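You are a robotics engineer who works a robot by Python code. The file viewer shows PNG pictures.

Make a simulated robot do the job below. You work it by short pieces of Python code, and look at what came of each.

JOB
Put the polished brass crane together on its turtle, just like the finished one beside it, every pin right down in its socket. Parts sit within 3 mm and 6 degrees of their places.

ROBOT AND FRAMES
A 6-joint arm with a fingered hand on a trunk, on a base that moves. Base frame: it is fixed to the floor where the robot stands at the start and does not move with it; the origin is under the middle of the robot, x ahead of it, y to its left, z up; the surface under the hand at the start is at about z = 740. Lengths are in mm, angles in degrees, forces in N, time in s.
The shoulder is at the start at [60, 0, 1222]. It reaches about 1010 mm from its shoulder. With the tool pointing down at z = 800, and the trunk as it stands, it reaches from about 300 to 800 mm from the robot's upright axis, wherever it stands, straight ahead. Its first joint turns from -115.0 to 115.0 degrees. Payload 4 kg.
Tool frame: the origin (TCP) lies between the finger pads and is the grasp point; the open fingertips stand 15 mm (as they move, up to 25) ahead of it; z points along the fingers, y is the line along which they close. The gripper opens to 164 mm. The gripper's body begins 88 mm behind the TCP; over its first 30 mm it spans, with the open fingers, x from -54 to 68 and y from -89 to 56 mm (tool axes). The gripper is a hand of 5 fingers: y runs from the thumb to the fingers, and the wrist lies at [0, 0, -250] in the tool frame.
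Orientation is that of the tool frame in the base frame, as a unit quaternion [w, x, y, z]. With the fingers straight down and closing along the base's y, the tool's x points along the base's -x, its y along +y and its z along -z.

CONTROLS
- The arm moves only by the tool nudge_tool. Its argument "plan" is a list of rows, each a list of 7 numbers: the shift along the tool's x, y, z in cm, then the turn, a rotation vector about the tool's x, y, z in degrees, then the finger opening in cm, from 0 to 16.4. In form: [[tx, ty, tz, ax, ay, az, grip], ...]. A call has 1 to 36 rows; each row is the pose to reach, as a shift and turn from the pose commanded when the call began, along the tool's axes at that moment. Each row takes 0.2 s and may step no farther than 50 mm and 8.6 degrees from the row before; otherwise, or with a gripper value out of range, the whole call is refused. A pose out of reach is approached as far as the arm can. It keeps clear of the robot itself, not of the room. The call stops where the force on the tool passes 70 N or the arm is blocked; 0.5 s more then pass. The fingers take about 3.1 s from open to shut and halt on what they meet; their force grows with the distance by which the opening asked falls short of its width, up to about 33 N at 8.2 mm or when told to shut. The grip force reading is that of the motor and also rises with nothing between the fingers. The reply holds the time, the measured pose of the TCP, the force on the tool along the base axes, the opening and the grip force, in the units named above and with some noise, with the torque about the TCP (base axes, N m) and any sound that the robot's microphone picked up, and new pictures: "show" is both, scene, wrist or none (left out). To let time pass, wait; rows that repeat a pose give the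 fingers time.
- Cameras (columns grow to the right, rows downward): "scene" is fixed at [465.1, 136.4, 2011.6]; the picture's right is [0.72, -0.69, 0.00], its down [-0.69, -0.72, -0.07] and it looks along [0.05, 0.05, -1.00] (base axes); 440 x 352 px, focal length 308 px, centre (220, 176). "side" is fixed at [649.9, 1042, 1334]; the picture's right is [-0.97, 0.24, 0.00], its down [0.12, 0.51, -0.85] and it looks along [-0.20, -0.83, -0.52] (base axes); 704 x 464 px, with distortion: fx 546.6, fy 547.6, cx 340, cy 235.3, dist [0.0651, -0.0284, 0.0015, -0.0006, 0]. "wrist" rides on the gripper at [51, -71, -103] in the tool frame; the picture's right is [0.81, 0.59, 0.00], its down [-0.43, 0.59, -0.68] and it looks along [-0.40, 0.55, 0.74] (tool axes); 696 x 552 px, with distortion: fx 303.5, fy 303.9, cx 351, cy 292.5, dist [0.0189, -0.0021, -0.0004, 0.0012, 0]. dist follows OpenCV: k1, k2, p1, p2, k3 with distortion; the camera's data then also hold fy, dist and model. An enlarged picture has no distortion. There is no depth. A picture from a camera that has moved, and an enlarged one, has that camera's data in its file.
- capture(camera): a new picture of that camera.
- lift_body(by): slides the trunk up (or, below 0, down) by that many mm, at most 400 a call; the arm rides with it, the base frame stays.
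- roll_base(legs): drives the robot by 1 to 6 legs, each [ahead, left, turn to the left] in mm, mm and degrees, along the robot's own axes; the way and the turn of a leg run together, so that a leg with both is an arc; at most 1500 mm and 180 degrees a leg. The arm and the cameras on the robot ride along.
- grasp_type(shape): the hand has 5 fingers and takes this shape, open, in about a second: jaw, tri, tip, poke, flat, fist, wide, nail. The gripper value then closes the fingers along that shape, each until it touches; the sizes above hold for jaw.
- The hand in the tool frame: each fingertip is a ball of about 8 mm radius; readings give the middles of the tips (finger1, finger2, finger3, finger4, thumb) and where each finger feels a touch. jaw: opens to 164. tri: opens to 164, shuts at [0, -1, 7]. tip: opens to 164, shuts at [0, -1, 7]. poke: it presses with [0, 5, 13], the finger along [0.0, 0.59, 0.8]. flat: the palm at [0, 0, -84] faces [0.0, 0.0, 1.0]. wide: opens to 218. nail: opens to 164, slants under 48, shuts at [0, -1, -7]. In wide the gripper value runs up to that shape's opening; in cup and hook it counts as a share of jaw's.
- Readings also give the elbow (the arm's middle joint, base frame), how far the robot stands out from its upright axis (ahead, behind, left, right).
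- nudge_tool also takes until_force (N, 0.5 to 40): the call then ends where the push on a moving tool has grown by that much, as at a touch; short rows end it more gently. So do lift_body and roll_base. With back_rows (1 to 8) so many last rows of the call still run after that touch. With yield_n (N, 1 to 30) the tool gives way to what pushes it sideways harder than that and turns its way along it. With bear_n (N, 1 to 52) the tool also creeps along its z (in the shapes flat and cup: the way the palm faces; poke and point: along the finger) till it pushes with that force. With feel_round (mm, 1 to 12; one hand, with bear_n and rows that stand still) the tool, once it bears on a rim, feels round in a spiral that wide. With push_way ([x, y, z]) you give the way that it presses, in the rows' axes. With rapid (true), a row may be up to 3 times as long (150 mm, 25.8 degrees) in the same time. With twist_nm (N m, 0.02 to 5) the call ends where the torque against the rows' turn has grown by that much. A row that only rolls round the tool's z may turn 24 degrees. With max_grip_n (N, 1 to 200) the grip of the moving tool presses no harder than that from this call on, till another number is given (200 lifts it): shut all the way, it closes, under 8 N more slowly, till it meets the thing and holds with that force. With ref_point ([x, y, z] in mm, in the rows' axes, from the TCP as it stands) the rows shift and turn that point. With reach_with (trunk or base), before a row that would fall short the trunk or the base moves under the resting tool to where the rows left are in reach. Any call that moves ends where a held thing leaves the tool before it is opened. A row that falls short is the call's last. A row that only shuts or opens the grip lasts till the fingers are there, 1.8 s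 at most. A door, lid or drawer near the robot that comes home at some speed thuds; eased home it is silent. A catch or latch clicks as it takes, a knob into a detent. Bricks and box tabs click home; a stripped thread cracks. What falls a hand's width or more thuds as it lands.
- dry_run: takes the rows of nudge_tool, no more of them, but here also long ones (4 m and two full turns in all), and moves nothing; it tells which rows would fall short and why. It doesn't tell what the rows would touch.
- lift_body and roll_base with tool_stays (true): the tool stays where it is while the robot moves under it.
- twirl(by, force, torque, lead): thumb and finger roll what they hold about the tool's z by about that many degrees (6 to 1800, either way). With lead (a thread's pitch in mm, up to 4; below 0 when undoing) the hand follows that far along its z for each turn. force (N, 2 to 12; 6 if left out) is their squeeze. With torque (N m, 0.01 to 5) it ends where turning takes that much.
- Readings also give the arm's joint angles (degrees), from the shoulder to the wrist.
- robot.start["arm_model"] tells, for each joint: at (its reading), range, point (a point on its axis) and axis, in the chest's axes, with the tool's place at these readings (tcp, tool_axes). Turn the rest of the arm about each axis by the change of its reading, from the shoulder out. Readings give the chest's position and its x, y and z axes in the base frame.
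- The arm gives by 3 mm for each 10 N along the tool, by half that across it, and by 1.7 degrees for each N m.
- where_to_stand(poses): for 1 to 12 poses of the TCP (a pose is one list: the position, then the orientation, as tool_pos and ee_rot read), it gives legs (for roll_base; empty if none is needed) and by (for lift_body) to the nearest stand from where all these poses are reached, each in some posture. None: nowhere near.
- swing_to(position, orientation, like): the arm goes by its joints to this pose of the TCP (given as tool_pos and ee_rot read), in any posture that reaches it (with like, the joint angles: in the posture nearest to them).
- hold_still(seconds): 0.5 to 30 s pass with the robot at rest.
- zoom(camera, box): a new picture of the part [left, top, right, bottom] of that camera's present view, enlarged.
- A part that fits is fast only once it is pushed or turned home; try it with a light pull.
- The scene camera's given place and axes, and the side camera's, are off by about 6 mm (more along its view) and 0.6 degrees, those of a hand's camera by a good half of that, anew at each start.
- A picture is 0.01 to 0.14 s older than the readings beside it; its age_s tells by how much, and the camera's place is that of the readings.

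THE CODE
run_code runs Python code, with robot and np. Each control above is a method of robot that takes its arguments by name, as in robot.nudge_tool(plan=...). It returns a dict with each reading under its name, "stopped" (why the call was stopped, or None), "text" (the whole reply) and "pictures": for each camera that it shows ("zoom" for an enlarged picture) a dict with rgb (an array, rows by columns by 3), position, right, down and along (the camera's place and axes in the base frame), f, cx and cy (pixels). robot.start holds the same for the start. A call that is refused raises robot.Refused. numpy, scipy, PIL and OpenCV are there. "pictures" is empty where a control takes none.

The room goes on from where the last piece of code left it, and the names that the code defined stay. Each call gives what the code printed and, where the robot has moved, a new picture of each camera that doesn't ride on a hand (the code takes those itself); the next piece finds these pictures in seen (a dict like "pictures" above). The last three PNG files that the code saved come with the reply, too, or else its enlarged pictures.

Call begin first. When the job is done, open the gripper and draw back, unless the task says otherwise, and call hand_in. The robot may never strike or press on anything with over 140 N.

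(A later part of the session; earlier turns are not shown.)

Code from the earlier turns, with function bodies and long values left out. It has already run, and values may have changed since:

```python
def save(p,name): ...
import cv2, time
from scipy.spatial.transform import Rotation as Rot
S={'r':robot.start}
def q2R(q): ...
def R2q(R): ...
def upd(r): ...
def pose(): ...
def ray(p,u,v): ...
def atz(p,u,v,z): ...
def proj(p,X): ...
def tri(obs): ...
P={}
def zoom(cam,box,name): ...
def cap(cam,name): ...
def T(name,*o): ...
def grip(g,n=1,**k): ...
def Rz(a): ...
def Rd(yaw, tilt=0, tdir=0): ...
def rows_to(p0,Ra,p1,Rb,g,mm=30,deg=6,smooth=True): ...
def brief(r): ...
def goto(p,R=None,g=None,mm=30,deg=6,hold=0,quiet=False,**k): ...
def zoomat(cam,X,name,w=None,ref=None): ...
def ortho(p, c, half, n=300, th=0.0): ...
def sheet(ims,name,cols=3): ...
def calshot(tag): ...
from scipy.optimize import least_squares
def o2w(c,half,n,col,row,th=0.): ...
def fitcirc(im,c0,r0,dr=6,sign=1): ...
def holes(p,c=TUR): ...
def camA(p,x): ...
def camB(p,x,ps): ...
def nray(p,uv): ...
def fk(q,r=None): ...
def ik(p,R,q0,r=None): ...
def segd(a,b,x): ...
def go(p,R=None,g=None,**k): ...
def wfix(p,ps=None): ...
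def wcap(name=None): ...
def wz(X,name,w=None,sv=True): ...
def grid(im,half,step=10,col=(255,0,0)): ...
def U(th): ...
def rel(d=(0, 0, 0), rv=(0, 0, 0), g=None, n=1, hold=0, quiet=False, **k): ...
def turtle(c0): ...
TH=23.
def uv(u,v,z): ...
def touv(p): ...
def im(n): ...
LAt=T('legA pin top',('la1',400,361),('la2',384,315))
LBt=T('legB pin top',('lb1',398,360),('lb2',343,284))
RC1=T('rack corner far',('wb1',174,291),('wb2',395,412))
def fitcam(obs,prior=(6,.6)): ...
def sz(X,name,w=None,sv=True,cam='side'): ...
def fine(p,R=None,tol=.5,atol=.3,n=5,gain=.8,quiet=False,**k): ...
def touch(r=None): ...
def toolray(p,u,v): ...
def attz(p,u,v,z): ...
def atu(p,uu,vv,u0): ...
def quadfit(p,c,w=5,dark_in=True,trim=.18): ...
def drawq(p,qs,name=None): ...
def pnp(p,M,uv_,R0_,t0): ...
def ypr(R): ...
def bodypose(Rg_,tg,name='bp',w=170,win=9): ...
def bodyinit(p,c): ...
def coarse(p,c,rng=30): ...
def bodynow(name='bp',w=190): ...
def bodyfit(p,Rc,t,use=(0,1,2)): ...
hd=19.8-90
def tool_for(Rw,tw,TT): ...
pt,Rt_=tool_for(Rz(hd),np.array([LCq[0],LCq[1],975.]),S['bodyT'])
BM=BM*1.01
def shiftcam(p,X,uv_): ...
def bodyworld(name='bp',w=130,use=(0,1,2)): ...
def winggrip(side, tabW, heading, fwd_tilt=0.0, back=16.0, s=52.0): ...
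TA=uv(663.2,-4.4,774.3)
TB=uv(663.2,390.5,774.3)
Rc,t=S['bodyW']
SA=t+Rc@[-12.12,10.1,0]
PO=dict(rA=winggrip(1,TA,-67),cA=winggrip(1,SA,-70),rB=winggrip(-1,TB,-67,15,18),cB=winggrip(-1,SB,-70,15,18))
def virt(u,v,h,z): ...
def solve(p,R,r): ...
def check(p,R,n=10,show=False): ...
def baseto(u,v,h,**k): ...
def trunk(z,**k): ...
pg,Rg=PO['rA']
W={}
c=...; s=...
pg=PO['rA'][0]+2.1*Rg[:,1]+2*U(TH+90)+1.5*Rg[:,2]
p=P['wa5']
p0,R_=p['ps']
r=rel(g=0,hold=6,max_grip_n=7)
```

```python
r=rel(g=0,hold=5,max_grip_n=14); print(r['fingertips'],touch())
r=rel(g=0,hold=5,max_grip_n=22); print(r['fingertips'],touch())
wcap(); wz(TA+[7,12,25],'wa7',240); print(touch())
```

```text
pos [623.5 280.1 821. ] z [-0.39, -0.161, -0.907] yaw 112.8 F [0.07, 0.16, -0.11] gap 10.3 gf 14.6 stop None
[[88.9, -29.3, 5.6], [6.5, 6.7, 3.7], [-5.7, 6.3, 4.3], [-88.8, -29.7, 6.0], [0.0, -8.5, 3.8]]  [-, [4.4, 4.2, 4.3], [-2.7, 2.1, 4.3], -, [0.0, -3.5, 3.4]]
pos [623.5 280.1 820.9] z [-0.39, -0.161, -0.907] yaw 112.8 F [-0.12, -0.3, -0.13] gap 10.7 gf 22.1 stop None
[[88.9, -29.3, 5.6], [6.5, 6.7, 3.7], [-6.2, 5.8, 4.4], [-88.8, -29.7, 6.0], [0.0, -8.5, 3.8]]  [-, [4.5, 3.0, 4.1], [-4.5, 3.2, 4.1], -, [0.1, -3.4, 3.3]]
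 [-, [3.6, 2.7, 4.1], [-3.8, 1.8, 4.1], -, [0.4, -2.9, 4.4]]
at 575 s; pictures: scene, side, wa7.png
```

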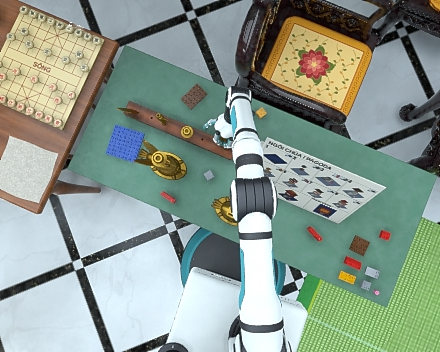

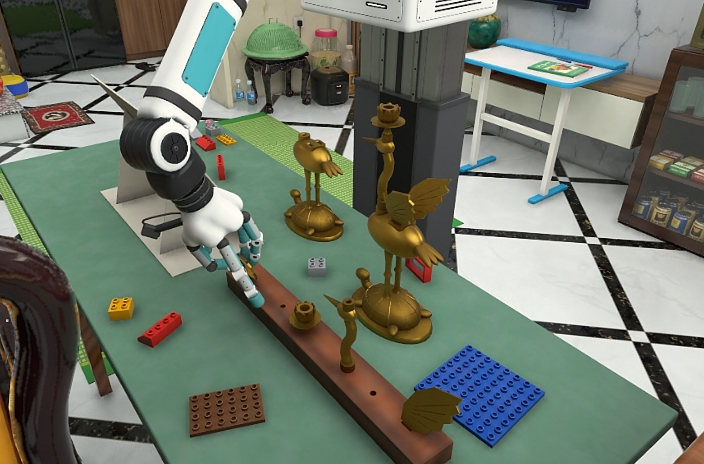

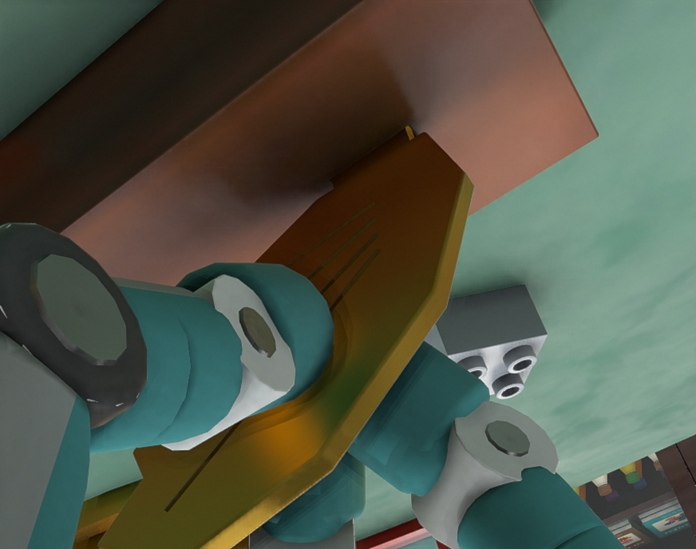

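```python
p0,R_=pose(); Rrack=Rz(-66.9)
tabT=np.array([18.63,-5.2,50.33])+R_.T@(-2.1*U(TH))
S['wingT']=(R_.T@Rrack,tabT); S['pgA']=(p0,R_); print(tabT,p0+R_@tabT,TA)
def wbox(box,name,sv=True):
    p=wfix(robot.zoom(camera='wrist',box=box)['pictures']['zoom']); P[name]=p
    if sv: save(p,name+'.png')
    return p
BOX=[290,130,440,249]
wbox(BOX,'g0',False)
for i in range(5):
    r=rel((0,0,4),n=3,hold=2,until_force=5)
    if r['stopped']: break
else:
    r=rel((0,0,12),n=4,hold=2,until_force=5);print(touch())
wcap(); wbox(BOX,'g1',False); sheet([im('g0'),im('g1')],'sh1',2); sz(pose()[0]-[0,0,35],'z2')
```

```text
[18.64 -3.3  51.22] [613.51 255.86 773.  ] [612.2  255.08 774.3 ]
pos [622.9 277.8 823.9] z [-0.39, -0.161, -0.907] yaw 112.8 F [-0.15, -0.12, -0.95] gap 10.7 gf 22.7 stop None
pos [623.2 279.7 830.1] z [-0.39, -0.161, -0.907] yaw 112.8 F [-0.12, 0.0, -0.72] gap 10.7 gf 22.2 stop None
pos [622.9 277.9 832.1] z [-0.39, -0.161, -0.907] yaw 112.8 F [-0.08, 0.47, -1.21] gap 10.6 gf 21.4 stop None
pos [622.3 278.5 837.9] z [-0.39, -0.161, -0.907] yaw 112.8 F [0.07, 0.01, -0.9] gap 10.6 gf 22.2 stop None
pos [623.6 278.6 841.4] z [-0.39, -0.161, -0.907] yaw 112.8 F [0.01, 0.22, -1.17] gap 10.7 gf 21.6 stop None
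pos [624.1 279.7 853.3] z [-0.39, -0.161, -0.907] yaw 112.8 F [-0.15, 0.6, -1.36] gap 10.7 gf 21.9 stop None
 [-, [4.5, 3.1, 4.3], [-3.6, 3.2, 4.2], -, [0.2, -2.8, 4.4]]
at 583 s; pictures: scene, side, sh1.png, z2.png
```

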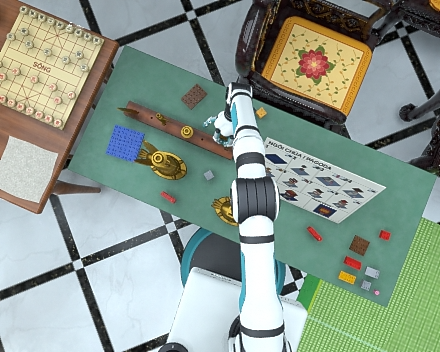

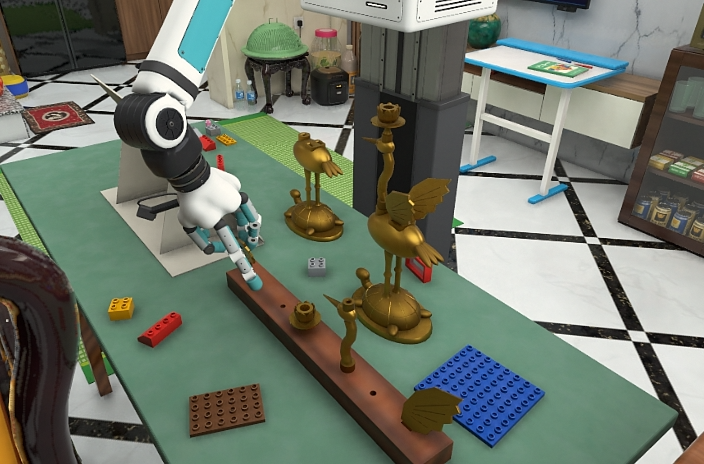

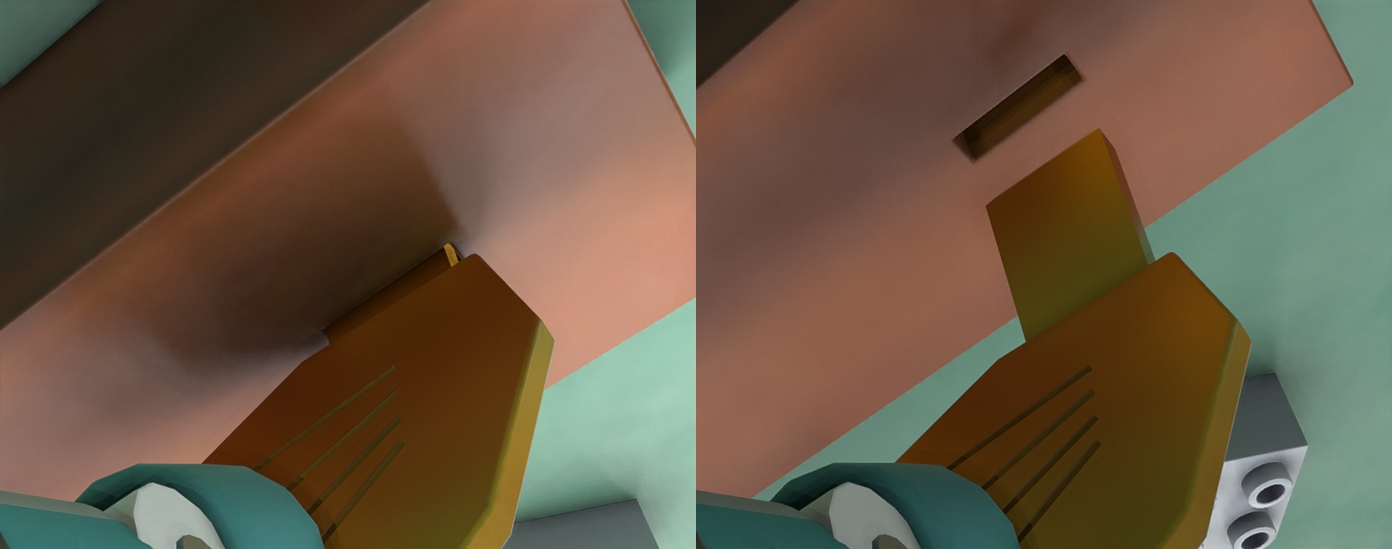

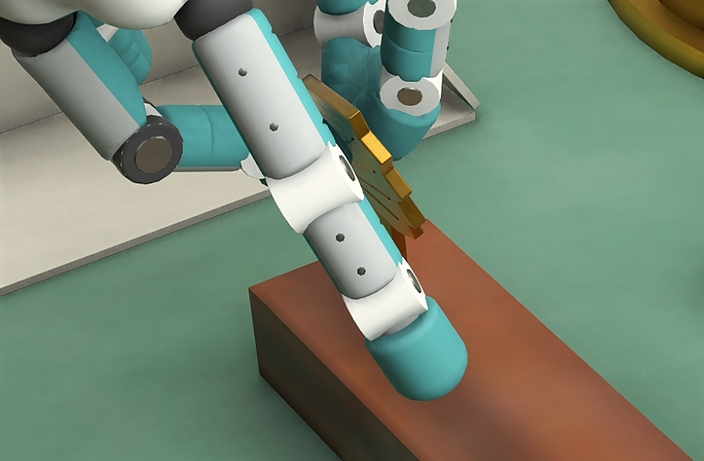

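```python
def inframe(p,u,v,TT,axis,val):
    o,d=toolray(p,u,v); o=TT[0].T@(o-TT[1]); d=TT[0].T@d; return o+d*(val-o[axis])/d[axis]
print(inframe(P['g1'],404,128,S['wingT'],1,1.75),inframe(P['g1'],290,206,S['wingT'],1,1.75),inframe(P['g1'],417,147,S['wingT'],1,-1.75),inframe(P['g1'],331,341,S['wingT'],1,1.75),inframe(P['g1'],449,264,S['wingT'],1,1.75))
p0,R_=pose()
go(p0+[0,0,100]+8*U(TH+90),R_,mm=10)
go(uv(670,20,1070),R_,mm=12)
Rc,t=S['bodyW']; SA=t+Rc@[-12.12,10.1,0]; hd=ypr(Rc)[0]
pt,Rt_=tool_for(Rz(hd),SA+[0,0,95],S['wingT'])
go(uv(560,-60,1070),Rt_,mm=12)
go(pt,Rt_,mm=10)
pt,Rt_=tool_for(Rz(hd),SA+[0,0,50],S['wingT'])
go(pt,Rt_,mm=6,until_force=2.5); fine(pt,Rt_,gain=.6,tol=1,n=3)
wcap('w1'); wbox(BOX,'g2'); sz(SA+[0,0,30],'z2'); print(S['r']['joint angles'])
```

```text
[  8.34   1.75 -18.47] [ -7.83   1.75 -19.13] [  8.2   -1.75 -18.4 ] [-8.69  1.75  2.25] [7.06 1.75 2.51]
pos [621.2 286.4 952.9] z [-0.39, -0.161, -0.907] yaw 112.8 F [-0.3, 0.0, -1.2] gap 10.7 gf 22.4 stop None
Traceback (most recent call last):
  File "code75", line 7, in <module>
    go(uv(670,20,1070),R_,mm=12)
    ~~^^^^^^^^^^^^^^^^^^^^^^^^^^
  File "code16", line 35, in go
    if b: raise RuntimeError(str(b))
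          ^^^^^^^^^^^^^^^^^^^^^^^^^^
RuntimeError: ['j5=80']
at 586 s; pictures: scene, side
```

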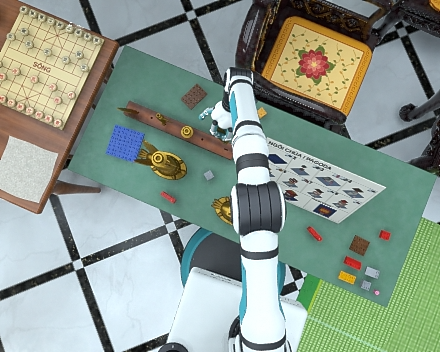

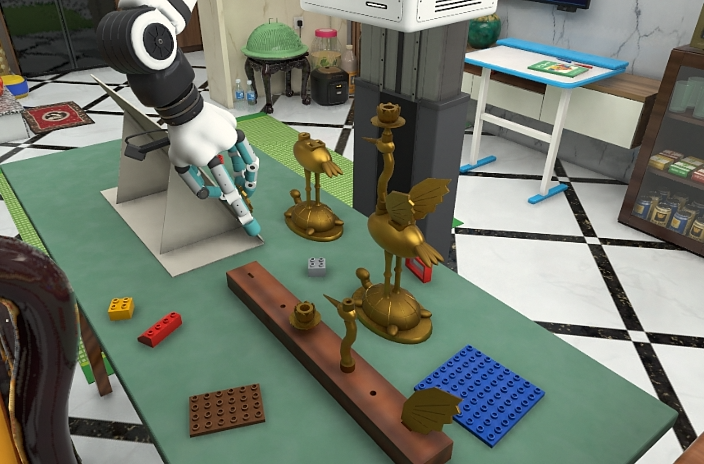

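```python
go(uv(625,15,1060),R_,mm=12)
Rc,t=S['bodyW']; SA=t+Rc@[-12.12,10.1,0]; hd=ypr(Rc)[0]
pt,Rt_=tool_for(Rz(hd),SA+[0,0,90],S['wingT'])
go(uv(550,-60,1060),Rt_,mm=12)
go(pt,Rt_,mm=10)
pt,Rt_=tool_for(Rz(hd),SA+[0,0,48],S['wingT'])
go(pt,Rt_,mm=6,until_force=2.5); fine(pt,Rt_,gain=.6,tol=1,n=3)
wcap('w1'); wbox(BOX,'g2'); sz(SA+[0,0,30],'z2'); print(S['r']['joint angles'])
```

```text
pos [ 568.5  259.5 1060. ] z [-0.39, -0.161, -0.907] yaw 112.8 F [-0.3, -0.3, -0.8] gap 10.8 gf 22.4 stop None
pos [ 528.8  160.4 1060.5] z [-0.391, -0.151, -0.908] yaw 110.3 F [1.0, 0.1, -0.9] gap 10.7 gf 21.9 stop None
pos [ 478.2   92.4 1063. ] z [-0.403, -0.138, -0.905] yaw 109.4 F [-0.2, 1.0, -0.9] gap 10.5 gf 21.9 stop None
pos [ 474.1   93.2 1024.3] z [-0.398, -0.138, -0.907] yaw 109.7 F [-0.7, 0.3, -0.4] gap 10.6 gf 22.4 stop None
fine 3 [-0.21  0.28  1.9 ] [-0.14  0.08  0.08] [0.5, 0.2, -0.5]
[-19.3, 29.6, 0.0, 121.9, 14.8, 51.5, -164.1]
at 601 s; pictures: scene, side, w1.png, g2.png, z2.png
```

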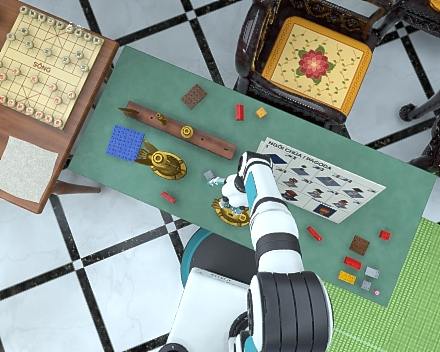

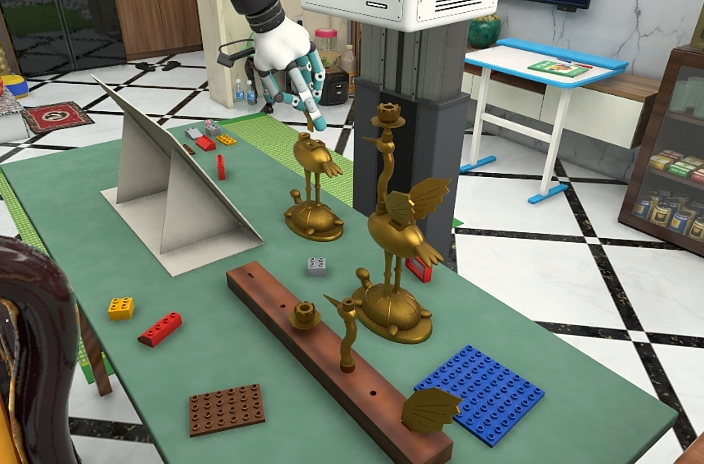

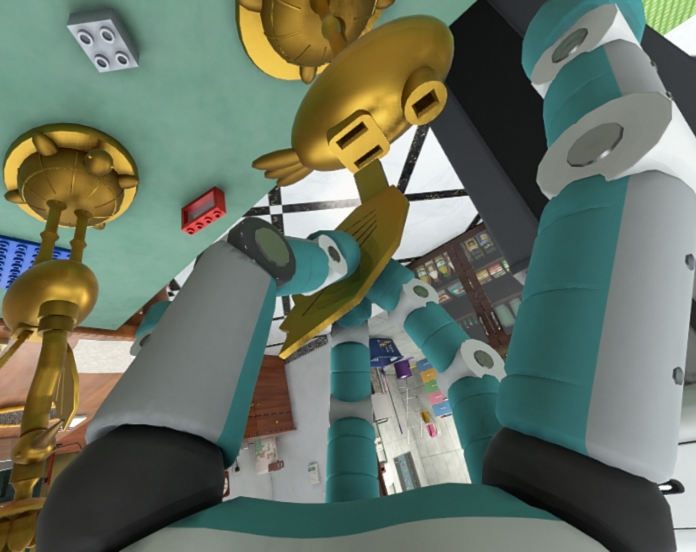

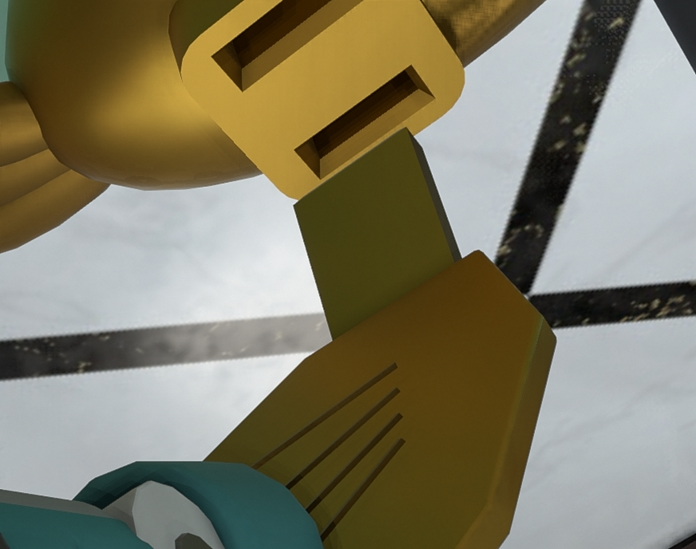

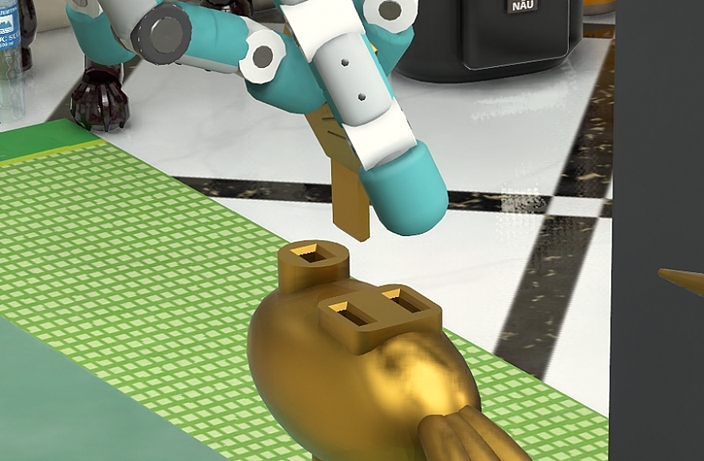

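```python
Rc,t=S['bodyW']; p=wz(t+Rc@np.array([5,0,0.]),'bq',170,sv=False)
Rq,tq,e,qs=bodyfit(p['qb'],Rc,t); print(tq,ypr(Rq),e); i1=drawq(p,[qs])
ps_=P['z2']; Xb=BM@Rq.T+tq; print(proj(ps_,Xb).round(1).tolist())
def crop(i,box,k):
    c=cv2.resize(i[box[1]:box[3],box[0]:box[2]],None,fx=k,fy=k,interpolation=cv2.INTER_CUBIC)
    for x in range(-(-box[0]//20)*20,box[2],20): X=int((x-box[0]+.5)*k); cv2.line(c,(X,0),(X,6),(255,0,0),1); cv2.putText(c,str(x),(X-10,18),0,.35,(255,0,0))
    for y in range(-(-box[1]//20)*20,box[3],20): Y=int((y-box[1]+.5)*k); cv2.line(c,(0,Y),(6,Y),(255,0,0),1); cv2.putText(c,str(y),(8,Y+4),0,.35,(255,0,0))
    return c
sheet([i1,crop(im('z2'),(270,150,450,360),4)],'sh1',2)
```

```text
[460.16  55.7  925.78] [-70.35  -0.78  -0.11] 0.3389214684260954
[[308.5, 268.7], [288.2, 255.6], [314.9, 249.5], [335.3, 262.5], [357.9, 333.0], [326.8, 312.5], [346.1, 307.8], [377.2, 328.2], [411.7, 319.7], [380.3, 299.6], [399.2, 295.0], [430.7, 315.0]]
at 601 s; pictures: sh1.png
```

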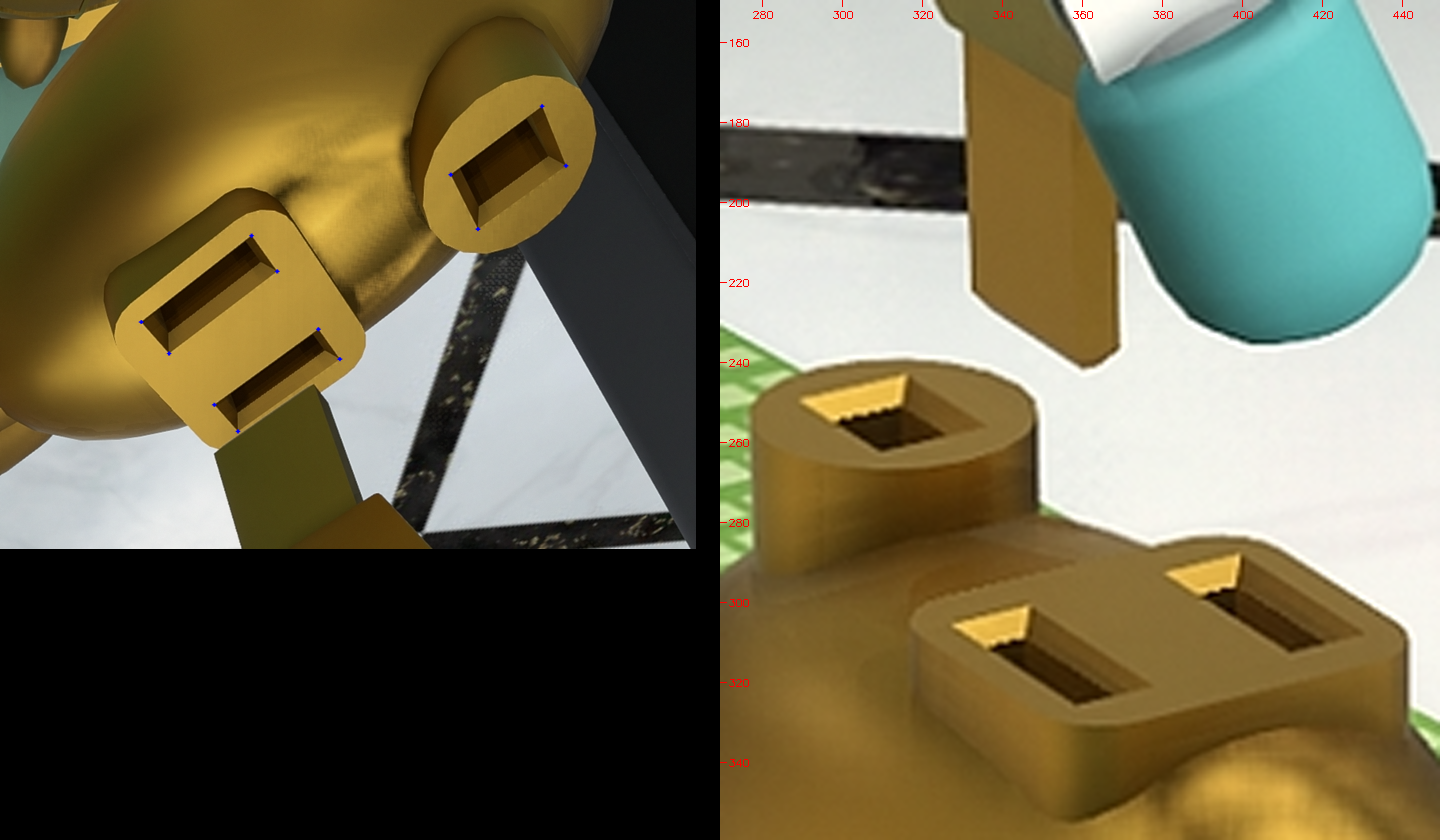

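```python
cs=np.array([(310.75,262),(289.5,249.3),(316.5,243),(336,255.8),(359,325.5),(327.5,305.8),(347.3,300.8),(377.8,320.8),(412,312.5),(381,292.8),(400,288),(430.5,307.8)])
qs_=shiftcam(ps_,Xb,cs)
def boxfit(pts,lines,Rw,tw,dims,sd=.15):
    # frame origin at the middle of the pin's bottom face; pts: (cam,sx,sy,u,v); lines: upright edges
    def f(x):
        R=Rot.from_rotvec(np.radians(x[3:6])).as_matrix()@Rw; o=[]
        for cam,sx,sy,u,v in pts:
            X=x[:3]+R@[sx*x[6]/2,sy*x[7]/2,0]; o+=list((proj(cam,X)-[u,v])/cam['f']*np.linalg.norm(X-cam['position']))
        for cam,sx,sy,u,v in lines:
            X=x[:3]+R@[sx*x[6]/2,sy*x[7]/2,0]; a,d=ray(cam,u,v); n=np.cross(d,R[:,2]); o.append((X-a)@n/np.linalg.norm(n))
        return np.r_[o,(x[6:8]-dims)*sd/.5,x[3:6]*sd/4]
    s=least_squares(f,np.r_[tw,0,0,0,dims]); R=Rot.from_rotvec(np.radians(s.x[3:6])).as_matrix()@Rw
    print('bottom',s.x[:3],'ypr',ypr(R),'dims',s.x[6:],'res',s.fun[:-5].round(2),'sd',(np.sqrt(np.diag(np.linalg.inv(s.jac.T@s.jac)))*sd)[:6]); return R,s.x[:3]
g=P['g2']['qb']; p0,R_=P['g2']['ps']; Rw=R_@S['wingT'][0]; tw=p0+R_@S['wingT'][1]-[0,0,19]; print(tw,ypr(Rw))
Rtab,ttab=boxfit([(g,1,1,407,128),(g,-1,1,293,205),(g,1,-1,420,146),(qs_,1,1,332.5,222.3),(qs_,-1,1,360,241.8),(qs_,-1,-1,369.5,239)],
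       [(g,-1,1,333,340),(g,1,-1,461,259),(qs_,1,1,330.5,159.5),(qs_,-1,-1,368.8,203.3),(qs_,-1,1,357,174.5)],Rw,tw,np.array([16.1,3.7]))
print('slot',tq+Rq@[-12.12,10.1,0])
```

```text
shift [-0.3   2.25] 1.3747275251082556
[465.23  69.68 953.23] [-70.11   0.11   0.12]
bottom [465.17  69.11 953.08] ypr [-70.47  -2.2   -2.62] dims [16.21  3.59] res [-0.07 -0.34 -0.13 -0.26  0.1  -0.16  0.39  0.18 -0.01 -0.43  0.07 -0.4   0.29  0.03  0.13 -0.1   0.12] sd [0.08 0.08 0.08 0.35 0.36 0.48]
slot [465.6   70.51 925.6 ]
at 601 s; pictures: none, as the robot has not moved
```

```python
S['tabT']=(R_.T@Rtab,R_.T@(ttab-p0)); SAq=tq+Rq@[-12.12,10.1,0]; Ral=Rot.from_euler('ZYX',[-70.3,-.6,0],degrees=True).as_matrix()
pt,Rt_=tool_for(Ral,SAq+[0,0,20],S['tabT']); go(pt,Rt_,mm=3,deg=1,until_force=2.5)
pt,Rt_=tool_for(Ral,SAq+[0,0,5],S['tabT']); go(pt,Rt_,mm=3,until_force=2.5); fine(pt,Rt_,gain=.6,tol=.6,n=5,until_force=2.5)
wcap(); p=wz(tq+Rq@np.array([5,0,0.]),'bq',170,sv=False)
Rq2,tq2,e,qs=bodyfit(p['qb'],Rq,tq,use=(0,1)); print(tq2,ypr(Rq2),e)
p0,R_=pose(); tb=p0+R_@S['tabT'][1]; print('tab in slot frame',Rq2.T@(tb-tq2)-[-12.12,10.1,0],ypr(Rq2.T@R_@S['tabT'][0]))
sz(SA+[0,0,10],'z2',sv=False); sheet([drawq(p,[qs]),crop(im('z2'),(280,150,460,290),4)],'sh1',2)
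```

```text
pos [ 473.    92.2 1015.8] z [-0.368, -0.102, -0.924] yaw 109.8 F [-0.1, 0.2, -1.1] gap 10.5 gf 21.9 stop None
pos [478.6  92.2 997.7] z [-0.362, -0.103, -0.926] yaw 110.3 F [0.2, -0.6, -1.4] gap 10.4 gf 22.2 stop None
fine 5 [ 1.16 -1.08 -0.2 ] [0.17 0.04 0.15] [-0.1, -1.1, -1.5]
[459.28  55.85 926.62] [-70.18  -0.64  -1.09] 0.5889043771017294
tab in slot frame [-0.72 -0.06  4.56] [-0.27 -0.12  1.07]
at 609 s; pictures: scene, side, sh1.png
```

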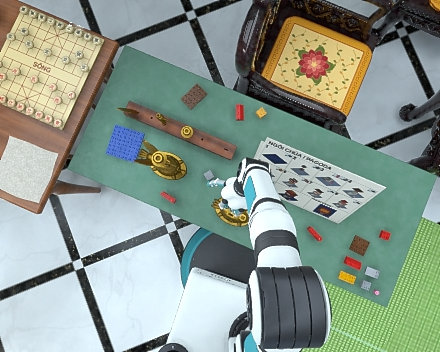

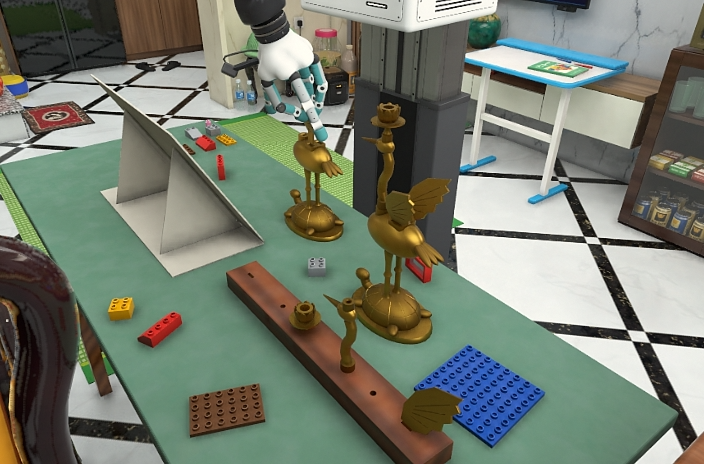

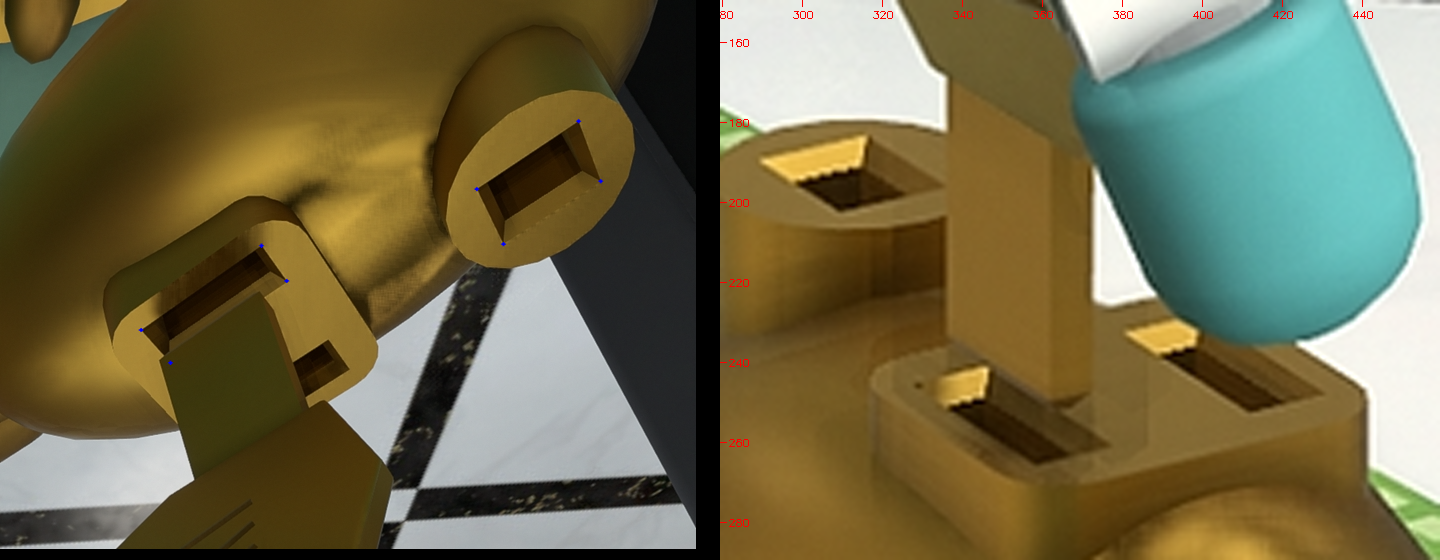

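```python
rel(.6*U(-70),hold=1); print('expected seat',pose()[0][2]-4.6-19)
for i in range(8):
    r=rel((0,0,-3.5),n=4,hold=2,until_force=3)
    if r['stopped']: break
wcap(); print(S['r']['mean force'],S['r']['wrist_torque'],touch()); wbox(BOX,'g3',False); sz(SA+[0,0,10],'z2',sv=False); sheet([im('g3'),im('z2')],'sh1',2)
```

```text
pos [473.7  90.  997.9] z [-0.365, -0.101, -0.925] yaw 109.8 F [-0.4, -0.2, -1.1] gap 10.6 gf 21.7 stop None
expected seat 974.3
pos [472.8  91.6 995. ] z [-0.365, -0.101, -0.925] yaw 109.8 F [-0.09, -0.1, -1.12] gap 9.9 gf 21.8 stop None
pos [475.3  90.6 991.9] z [-0.365, -0.101, -0.925] yaw 109.8 F [0.27, 0.46, -1.05] gap 10.0 gf 22.2 stop None
pos [473.6  93.  988.3] z [-0.365, -0.101, -0.925] yaw 109.8 F [0.55, -0.08, -1.02] gap 10.2 gf 22.0 stop None
pos [473.3  92.7 985.5] z [-0.365, -0.101, -0.925] yaw 109.8 F [0.29, 0.15, -1.11] gap 10.2 gf 22.6 stop None
pos [472.5  91.6 981. ] z [-0.363, -0.107, -0.926] yaw 110.4 F [0.31, -0.05, -0.65] gap 10.2 gf 21.8 stop None
pos [472.9  91.2 977.3] z [-0.363, -0.107, -0.926] yaw 110.4 F [-0.04, 0.16, -1.15] gap 10.2 gf 21.8 stop None
pos [472.4  90.9 974.5] z [-0.363, -0.107, -0.926] yaw 110.4 F [-0.01, 0.68, -0.74] gap 10.2 gf 22.1 stop None
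pos [473.5  91.  974.5] z [-0.365, -0.105, -0.925] yaw 110.2 F [0.3, 0.0, -0.4] gap 10.2 gf 22.3 stop stopped in row 5: the force on the tool changed by as much as was asked; the commanded pose now lies on the row's line, as far along as the tool got
[-0.06, 0.47, -0.21] [0.01, -0.02, 0.02]  [-, [4.9, 3.0, 3.8], [-3.1, 3.1, 4.2], -, [-0.5, -3.5, 4.7]]
at 624 s; pictures: scene, side, sh1.png
```

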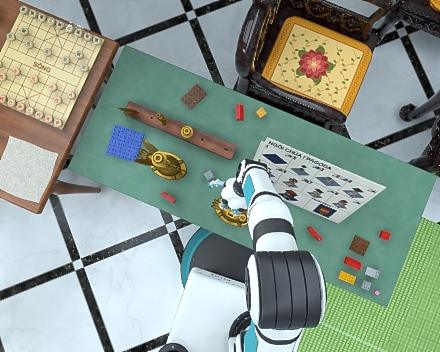

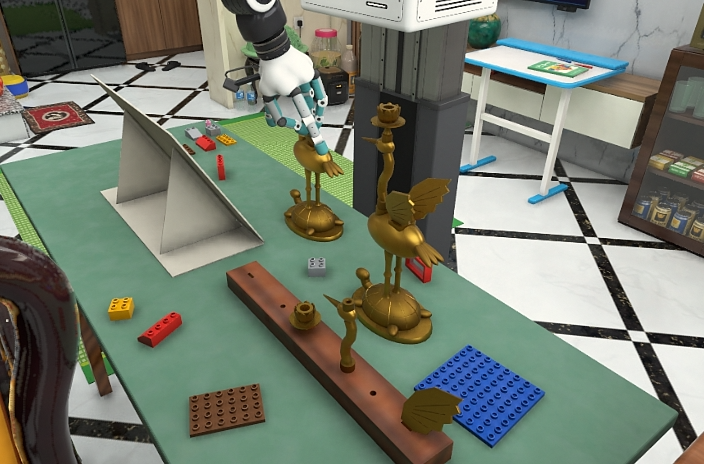

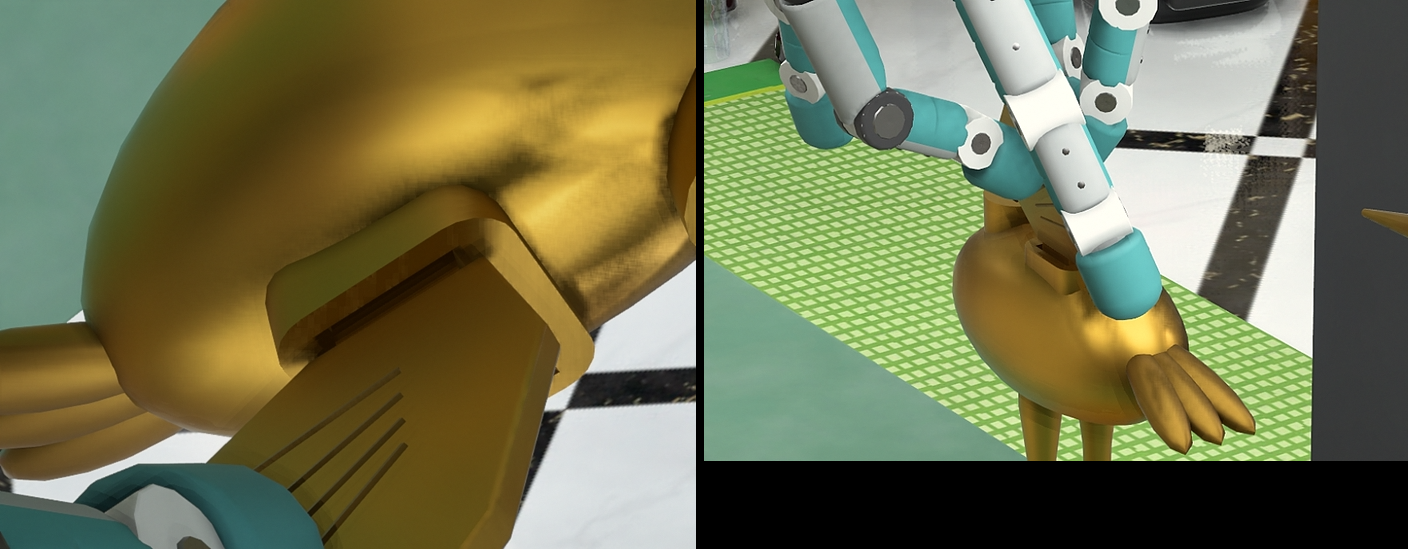

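```python
r=rel((0,0,-2.5),n=5,hold=2,until_force=6)
r=rel(g=0,hold=3,max_grip_n=6)
r=rel(g=30,hold=5); print(touch())
p0,R_=pose()
go(p0-60*R_[:,2],R_,mm=4,until_force=2.5)
go(p0-60*R_[:,2]+[0,0,50],R_,mm=8)
wcap('w1'); sz(SA+[0,0,10],'z2',150)
```

```text
pos [475.5  90.7 972.7] z [-0.363, -0.107, -0.926] yaw 110.4 F [0.52, 1.64, 4.03] gap 10.1 gf 22.1 stop None
pos [475.5  90.7 972.5] z [-0.363, -0.107, -0.926] yaw 110.4 F [0.46, 1.06, 3.77] gap 10.2 gf 6.4 stop None
pos [475.5  91.3 972.9] z [-0.363, -0.107, -0.926] yaw 110.4 F [0.08, 0.12, 0.2] gap 29.7 gf 0.0 stop None
none
pos [ 494.5   98.3 1027.1] z [-0.363, -0.107, -0.926] yaw 110.2 F [-0.2, 0.7, 0.3] gap 29.7 gf 0.1 stop None
pos [ 498.5   97.9 1078.6] z [-0.363, -0.107, -0.926] yaw 110.2 F [0.3, -0.2, 0.3] gap 29.7 gf 0.2 stop None
at 637 s; pictures: scene, side, w1.png, z2.png
```

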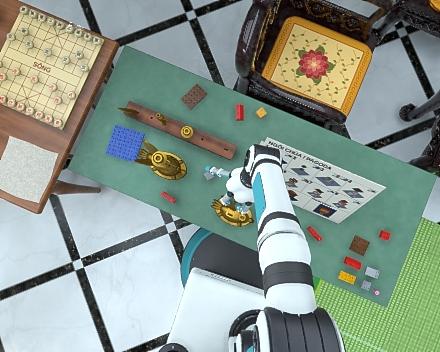

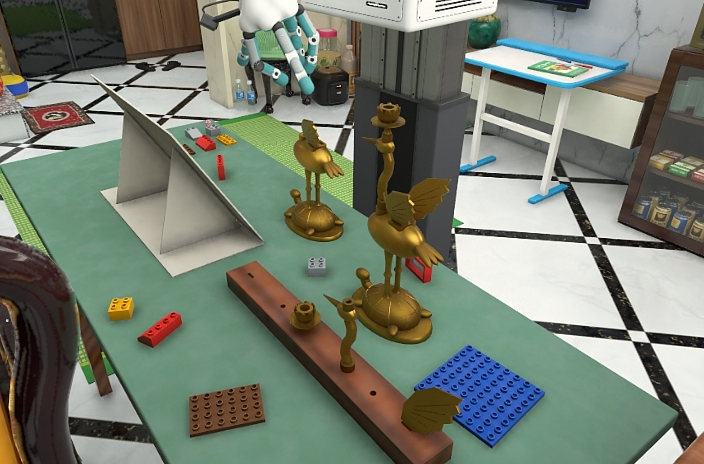

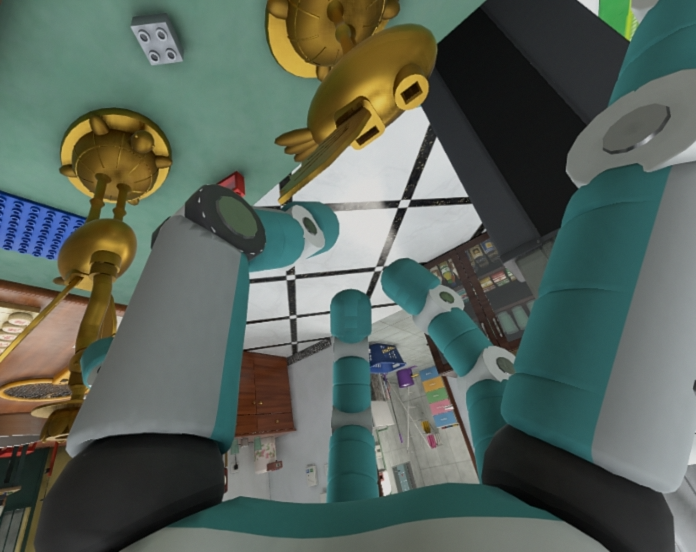

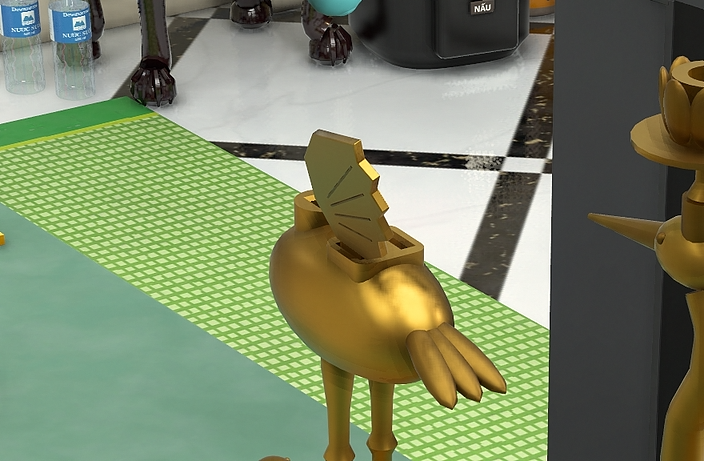

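```python
MP=[np.array([407,346,1075.]),np.array([336.5,414.4,1004]),np.array([406.9,445.9,1003]),uv(510,277,890)]
for u,v,h,z in [(0,0,28,1250),(0,100,28,1250),(0,150,28,1200),(0,100,28,1150)]:
    r=virt(u,v,h,z); p,R=PO['rB']; q,e=solve(p,R,r); t_,_,pts=fk(q,r)
    print(u,v,h,z,q.round(0),round(e,1),[round(min(segd(pts[3],pts[5],m),segd(pts[5],t_,m))) for m in MP])
go(uv(520,-100,1170),Rd(95),mm=12)
r=baseto(0,-200,28,until_force=10)
r=baseto(0,100,28,until_force=10)
```

```text
0 0 28 1250 [ -39.   77.    0.   56.  -40.   47. -104.] 0.0 [238, 192, 206, 183]
0 100 28 1250 [-33.  68.   0.  77. -51.  36. -97.] 0.0 [271, 217, 206, 183]
0 150 28 1200 [-29.  58.   0.  88. -54.  33. -97.] 0.0 [279, 221, 206, 183]
0 100 28 1150 [ -33.   55.    0.   84.  -45.   40. -104.] 0.0 [263, 209, 206, 183]
pos [ 517.1  108.8 1170.4] z [-0.001, 0.001, -1.0] yaw 95.3 F [0.3, -0.5, 0.3] gap 29.7 gf 0.1 stop None
base [   1.1  -198.83] 28.0 None
pos [ 372.5  151.8 1170.7] z [-0.001, 0.001, -1.0] yaw 95.4 F [0.2, -0.5, 0.3] gap 29.7 gf 0.0 stop None
base [ -2.51 110.03] 28.2 None
pos [ 249.9  432.7 1171.3] z [-0.001, 0.001, -1.0] yaw 95.4 F [0.8, -0.3, 0.5] gap 29.7 gf 0.1 stop None
at 650 s; pictures: scene, side
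```

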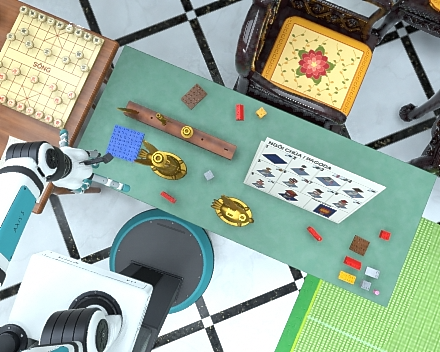

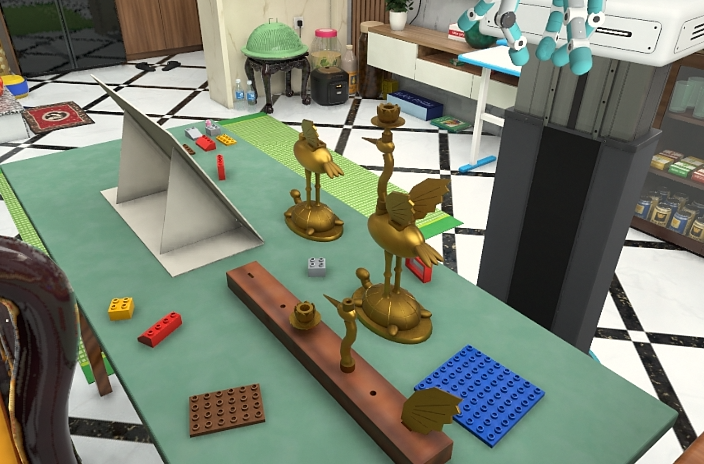

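```python
pg,Rg=winggrip(-1,TB,-67,12,18); Rg=Rg@Rz(180); print(touv(pg),touv(Rg[:,2]),touv(Rg[:,1]))
go(uv(560,440,1170),Rd(40),mm=20)
trunk(1150,tool_stays=True)
go(uv(620,440,1080),Rd(-67),mm=15)
print(check(pg+[0,0,130],Rg,show=True))
go(pg+[0,0,130],Rg,mm=10,deg=3)
wcap(); wz(TB+[-22,12,35],'wb3',160)
print(check(pg-70*Rg[:,2],Rg,show=True))
go(pg-70*Rg[:,2],Rg,g=50,mm=8,until_force=3,hold=2)
wcap('w1'); wz(TB+[-22,12,35],'wb4',180)
```

```text
[641.29 409.96 821.29] [ 0.41 -0.21 -0.89] [0.91 0.   0.42]
pos [ 344.7  623.4 1167.5] z [0.002, 0.001, -1.0] yaw 39.9 F [-0.3, -0.2, -0.2] gap 29.7 gf 0.1 stop None
trunk [-41.1, 102.7, 1150.7] [-27.9, 25.8, 0.0, 73.8, 0.0, 80.1, -73.9] None
pos [ 399.8  649.5 1078.6] z [-0.006, -0.006, -1.0] yaw -66.7 F [-0.3, 0.0, 0.1] gap 29.7 gf 0.0 stop None
[-30.94  39.11   0.    90.31 -36.78  43.32  64.35] model 287 leaflet 541 []
[]
pos [429.7 626.5 951.8] z [0.468, -0.029, -0.883] yaw -72.4 F [0.1, 0.4, 0.5] gap 29.7 gf 0.1 stop None
[-33.78  44.18   0.    93.27 -42.57  38.46  74.59] model 287 leaflet 543 []
[]
pos [395.6 628.3 883.1] z [0.463, -0.036, -0.886] yaw -72.2 F [0.34, 0.19, 0.38] gap 50.1 gf 0.1 stop None
at 670 s; pictures: scene, side, wb3.png, w1.png, wb4.png
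```

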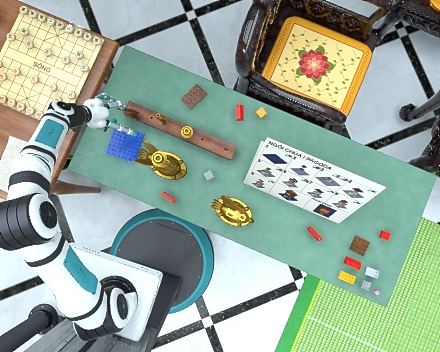

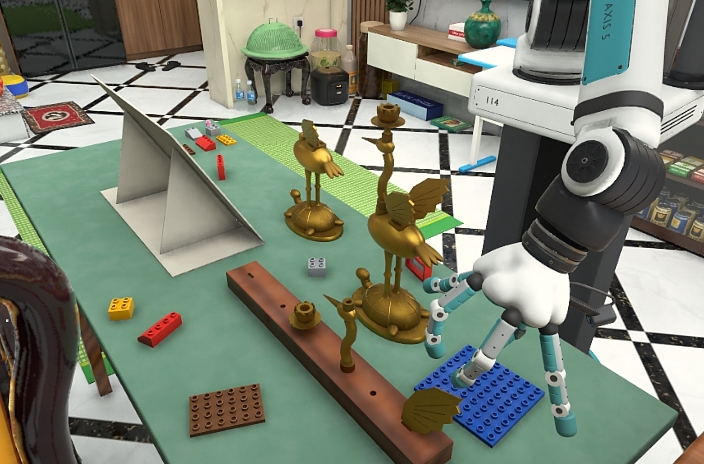

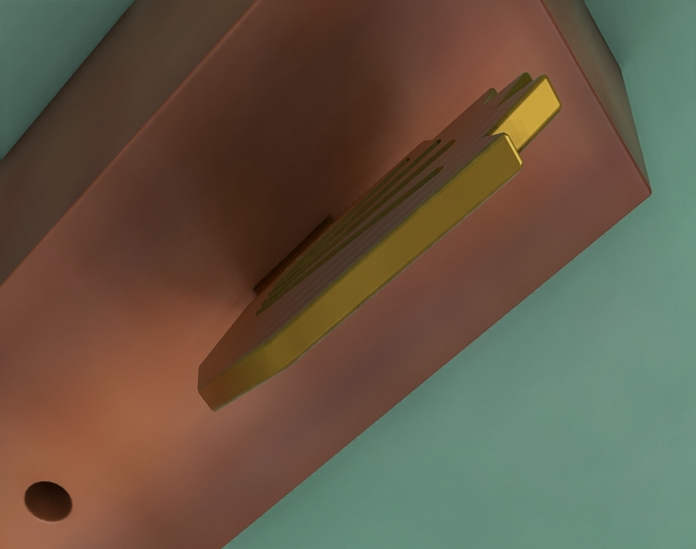

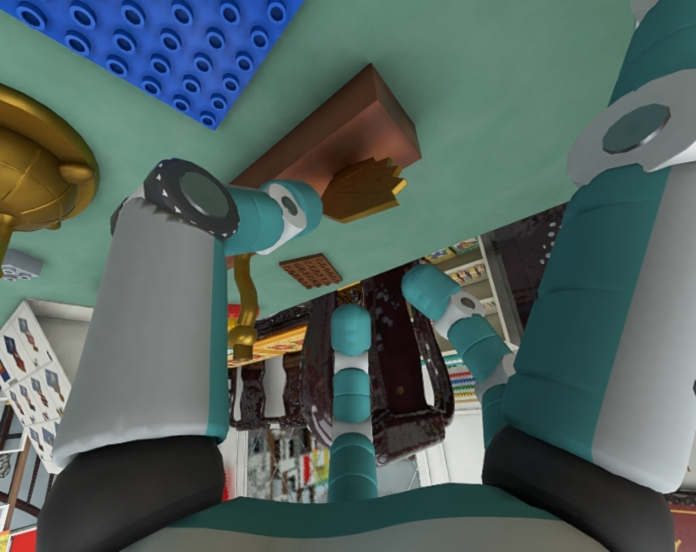

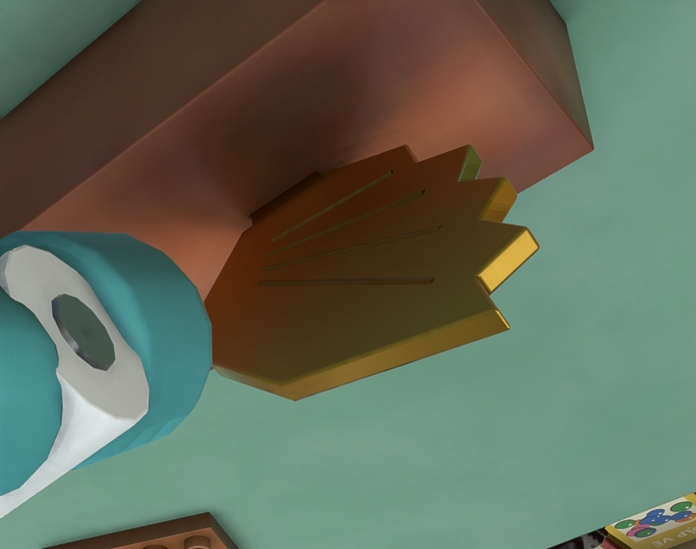

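```python
c,s=np.cos(np.radians(25)),np.sin(np.radians(25))
for n,a,b in [('tip o',(507,134),(498,310)),('tip i',(522,165),(510,329)),('top o',(277,334),(280,386)),('top i',(287,367),(295,401)),('slot f',(255,287),(251,214)),('slot r',(330,216),(320,171)),('rib1e',(441,168),(433,281)),('rib2e',(454,141),(440,228)),('rib4e',(408,158),(391,171)),('rib1s',(258,313),(260,283)),('rack c',(651,191),(593,149))]:
    X,e=tri([(P['wb3'],*a),(P['wb4'],*b)]);X2,e=tri([(P['wb3']['qb'],*a),(P['wb4']['qb'],*b)]); x=touv(X)-touv(TB);x2=touv(X2)-touv(TB)
    print(n,x,e.round(2),'normal %.2f %.2f s %.1f'%(-x[0]*c-x[2]*s,-x2[0]*c-x2[2]*s,-x[0]*s+x[2]*c))
print(touv(RC1)-touv(TB), touv(atz(P['wb3'],48,501,774.3)),touv(LBt))
```

```text
tip o [-34.23  52.81  70.39] [0.85 0.85] normal 1.27 0.59 s 78.3
tip i [-31.5   52.76  71.8 ] [0.81 0.81] normal -1.80 -2.54 s 78.4
top o [-30.9   16.23  62.38] [1.7 1.7] normal 1.64 1.10 s 69.6
top i [-26.64  14.85  62.45] [1.05 1.05] normal -2.25 -2.88 s 67.9
slot f [-2.96 -7.85 -1.71] [1.08 1.08] normal 3.41 2.84 s -0.3
slot r [-3.02  9.02 -1.4 ] [0.87 0.87] normal 3.33 2.71 s 0.0
rib1e [-28.8   41.86  56.71] [1. 1.] normal 2.14 1.49 s 63.6
rib2e [-23.01  41.42  43.71] [1.01 1.01] normal 2.38 1.72 s 49.3
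rib4e [-10.8   28.3   16.31] [1.07 1.07] normal 2.90 2.24 s 19.3
rib1s [-14.81   1.6   26.69] [1.09 1.09] normal 2.14 1.57 s 30.4
rack c [28.47 50.36 -1.57] [0.81 0.81] normal -25.14 -26.54 s -13.5
[28.86 49.42 -0.26] [662.1  327.01 774.3 ] [662.93 324.92 886.34]
at 670 s; pictures: none, as the robot has not moved
```

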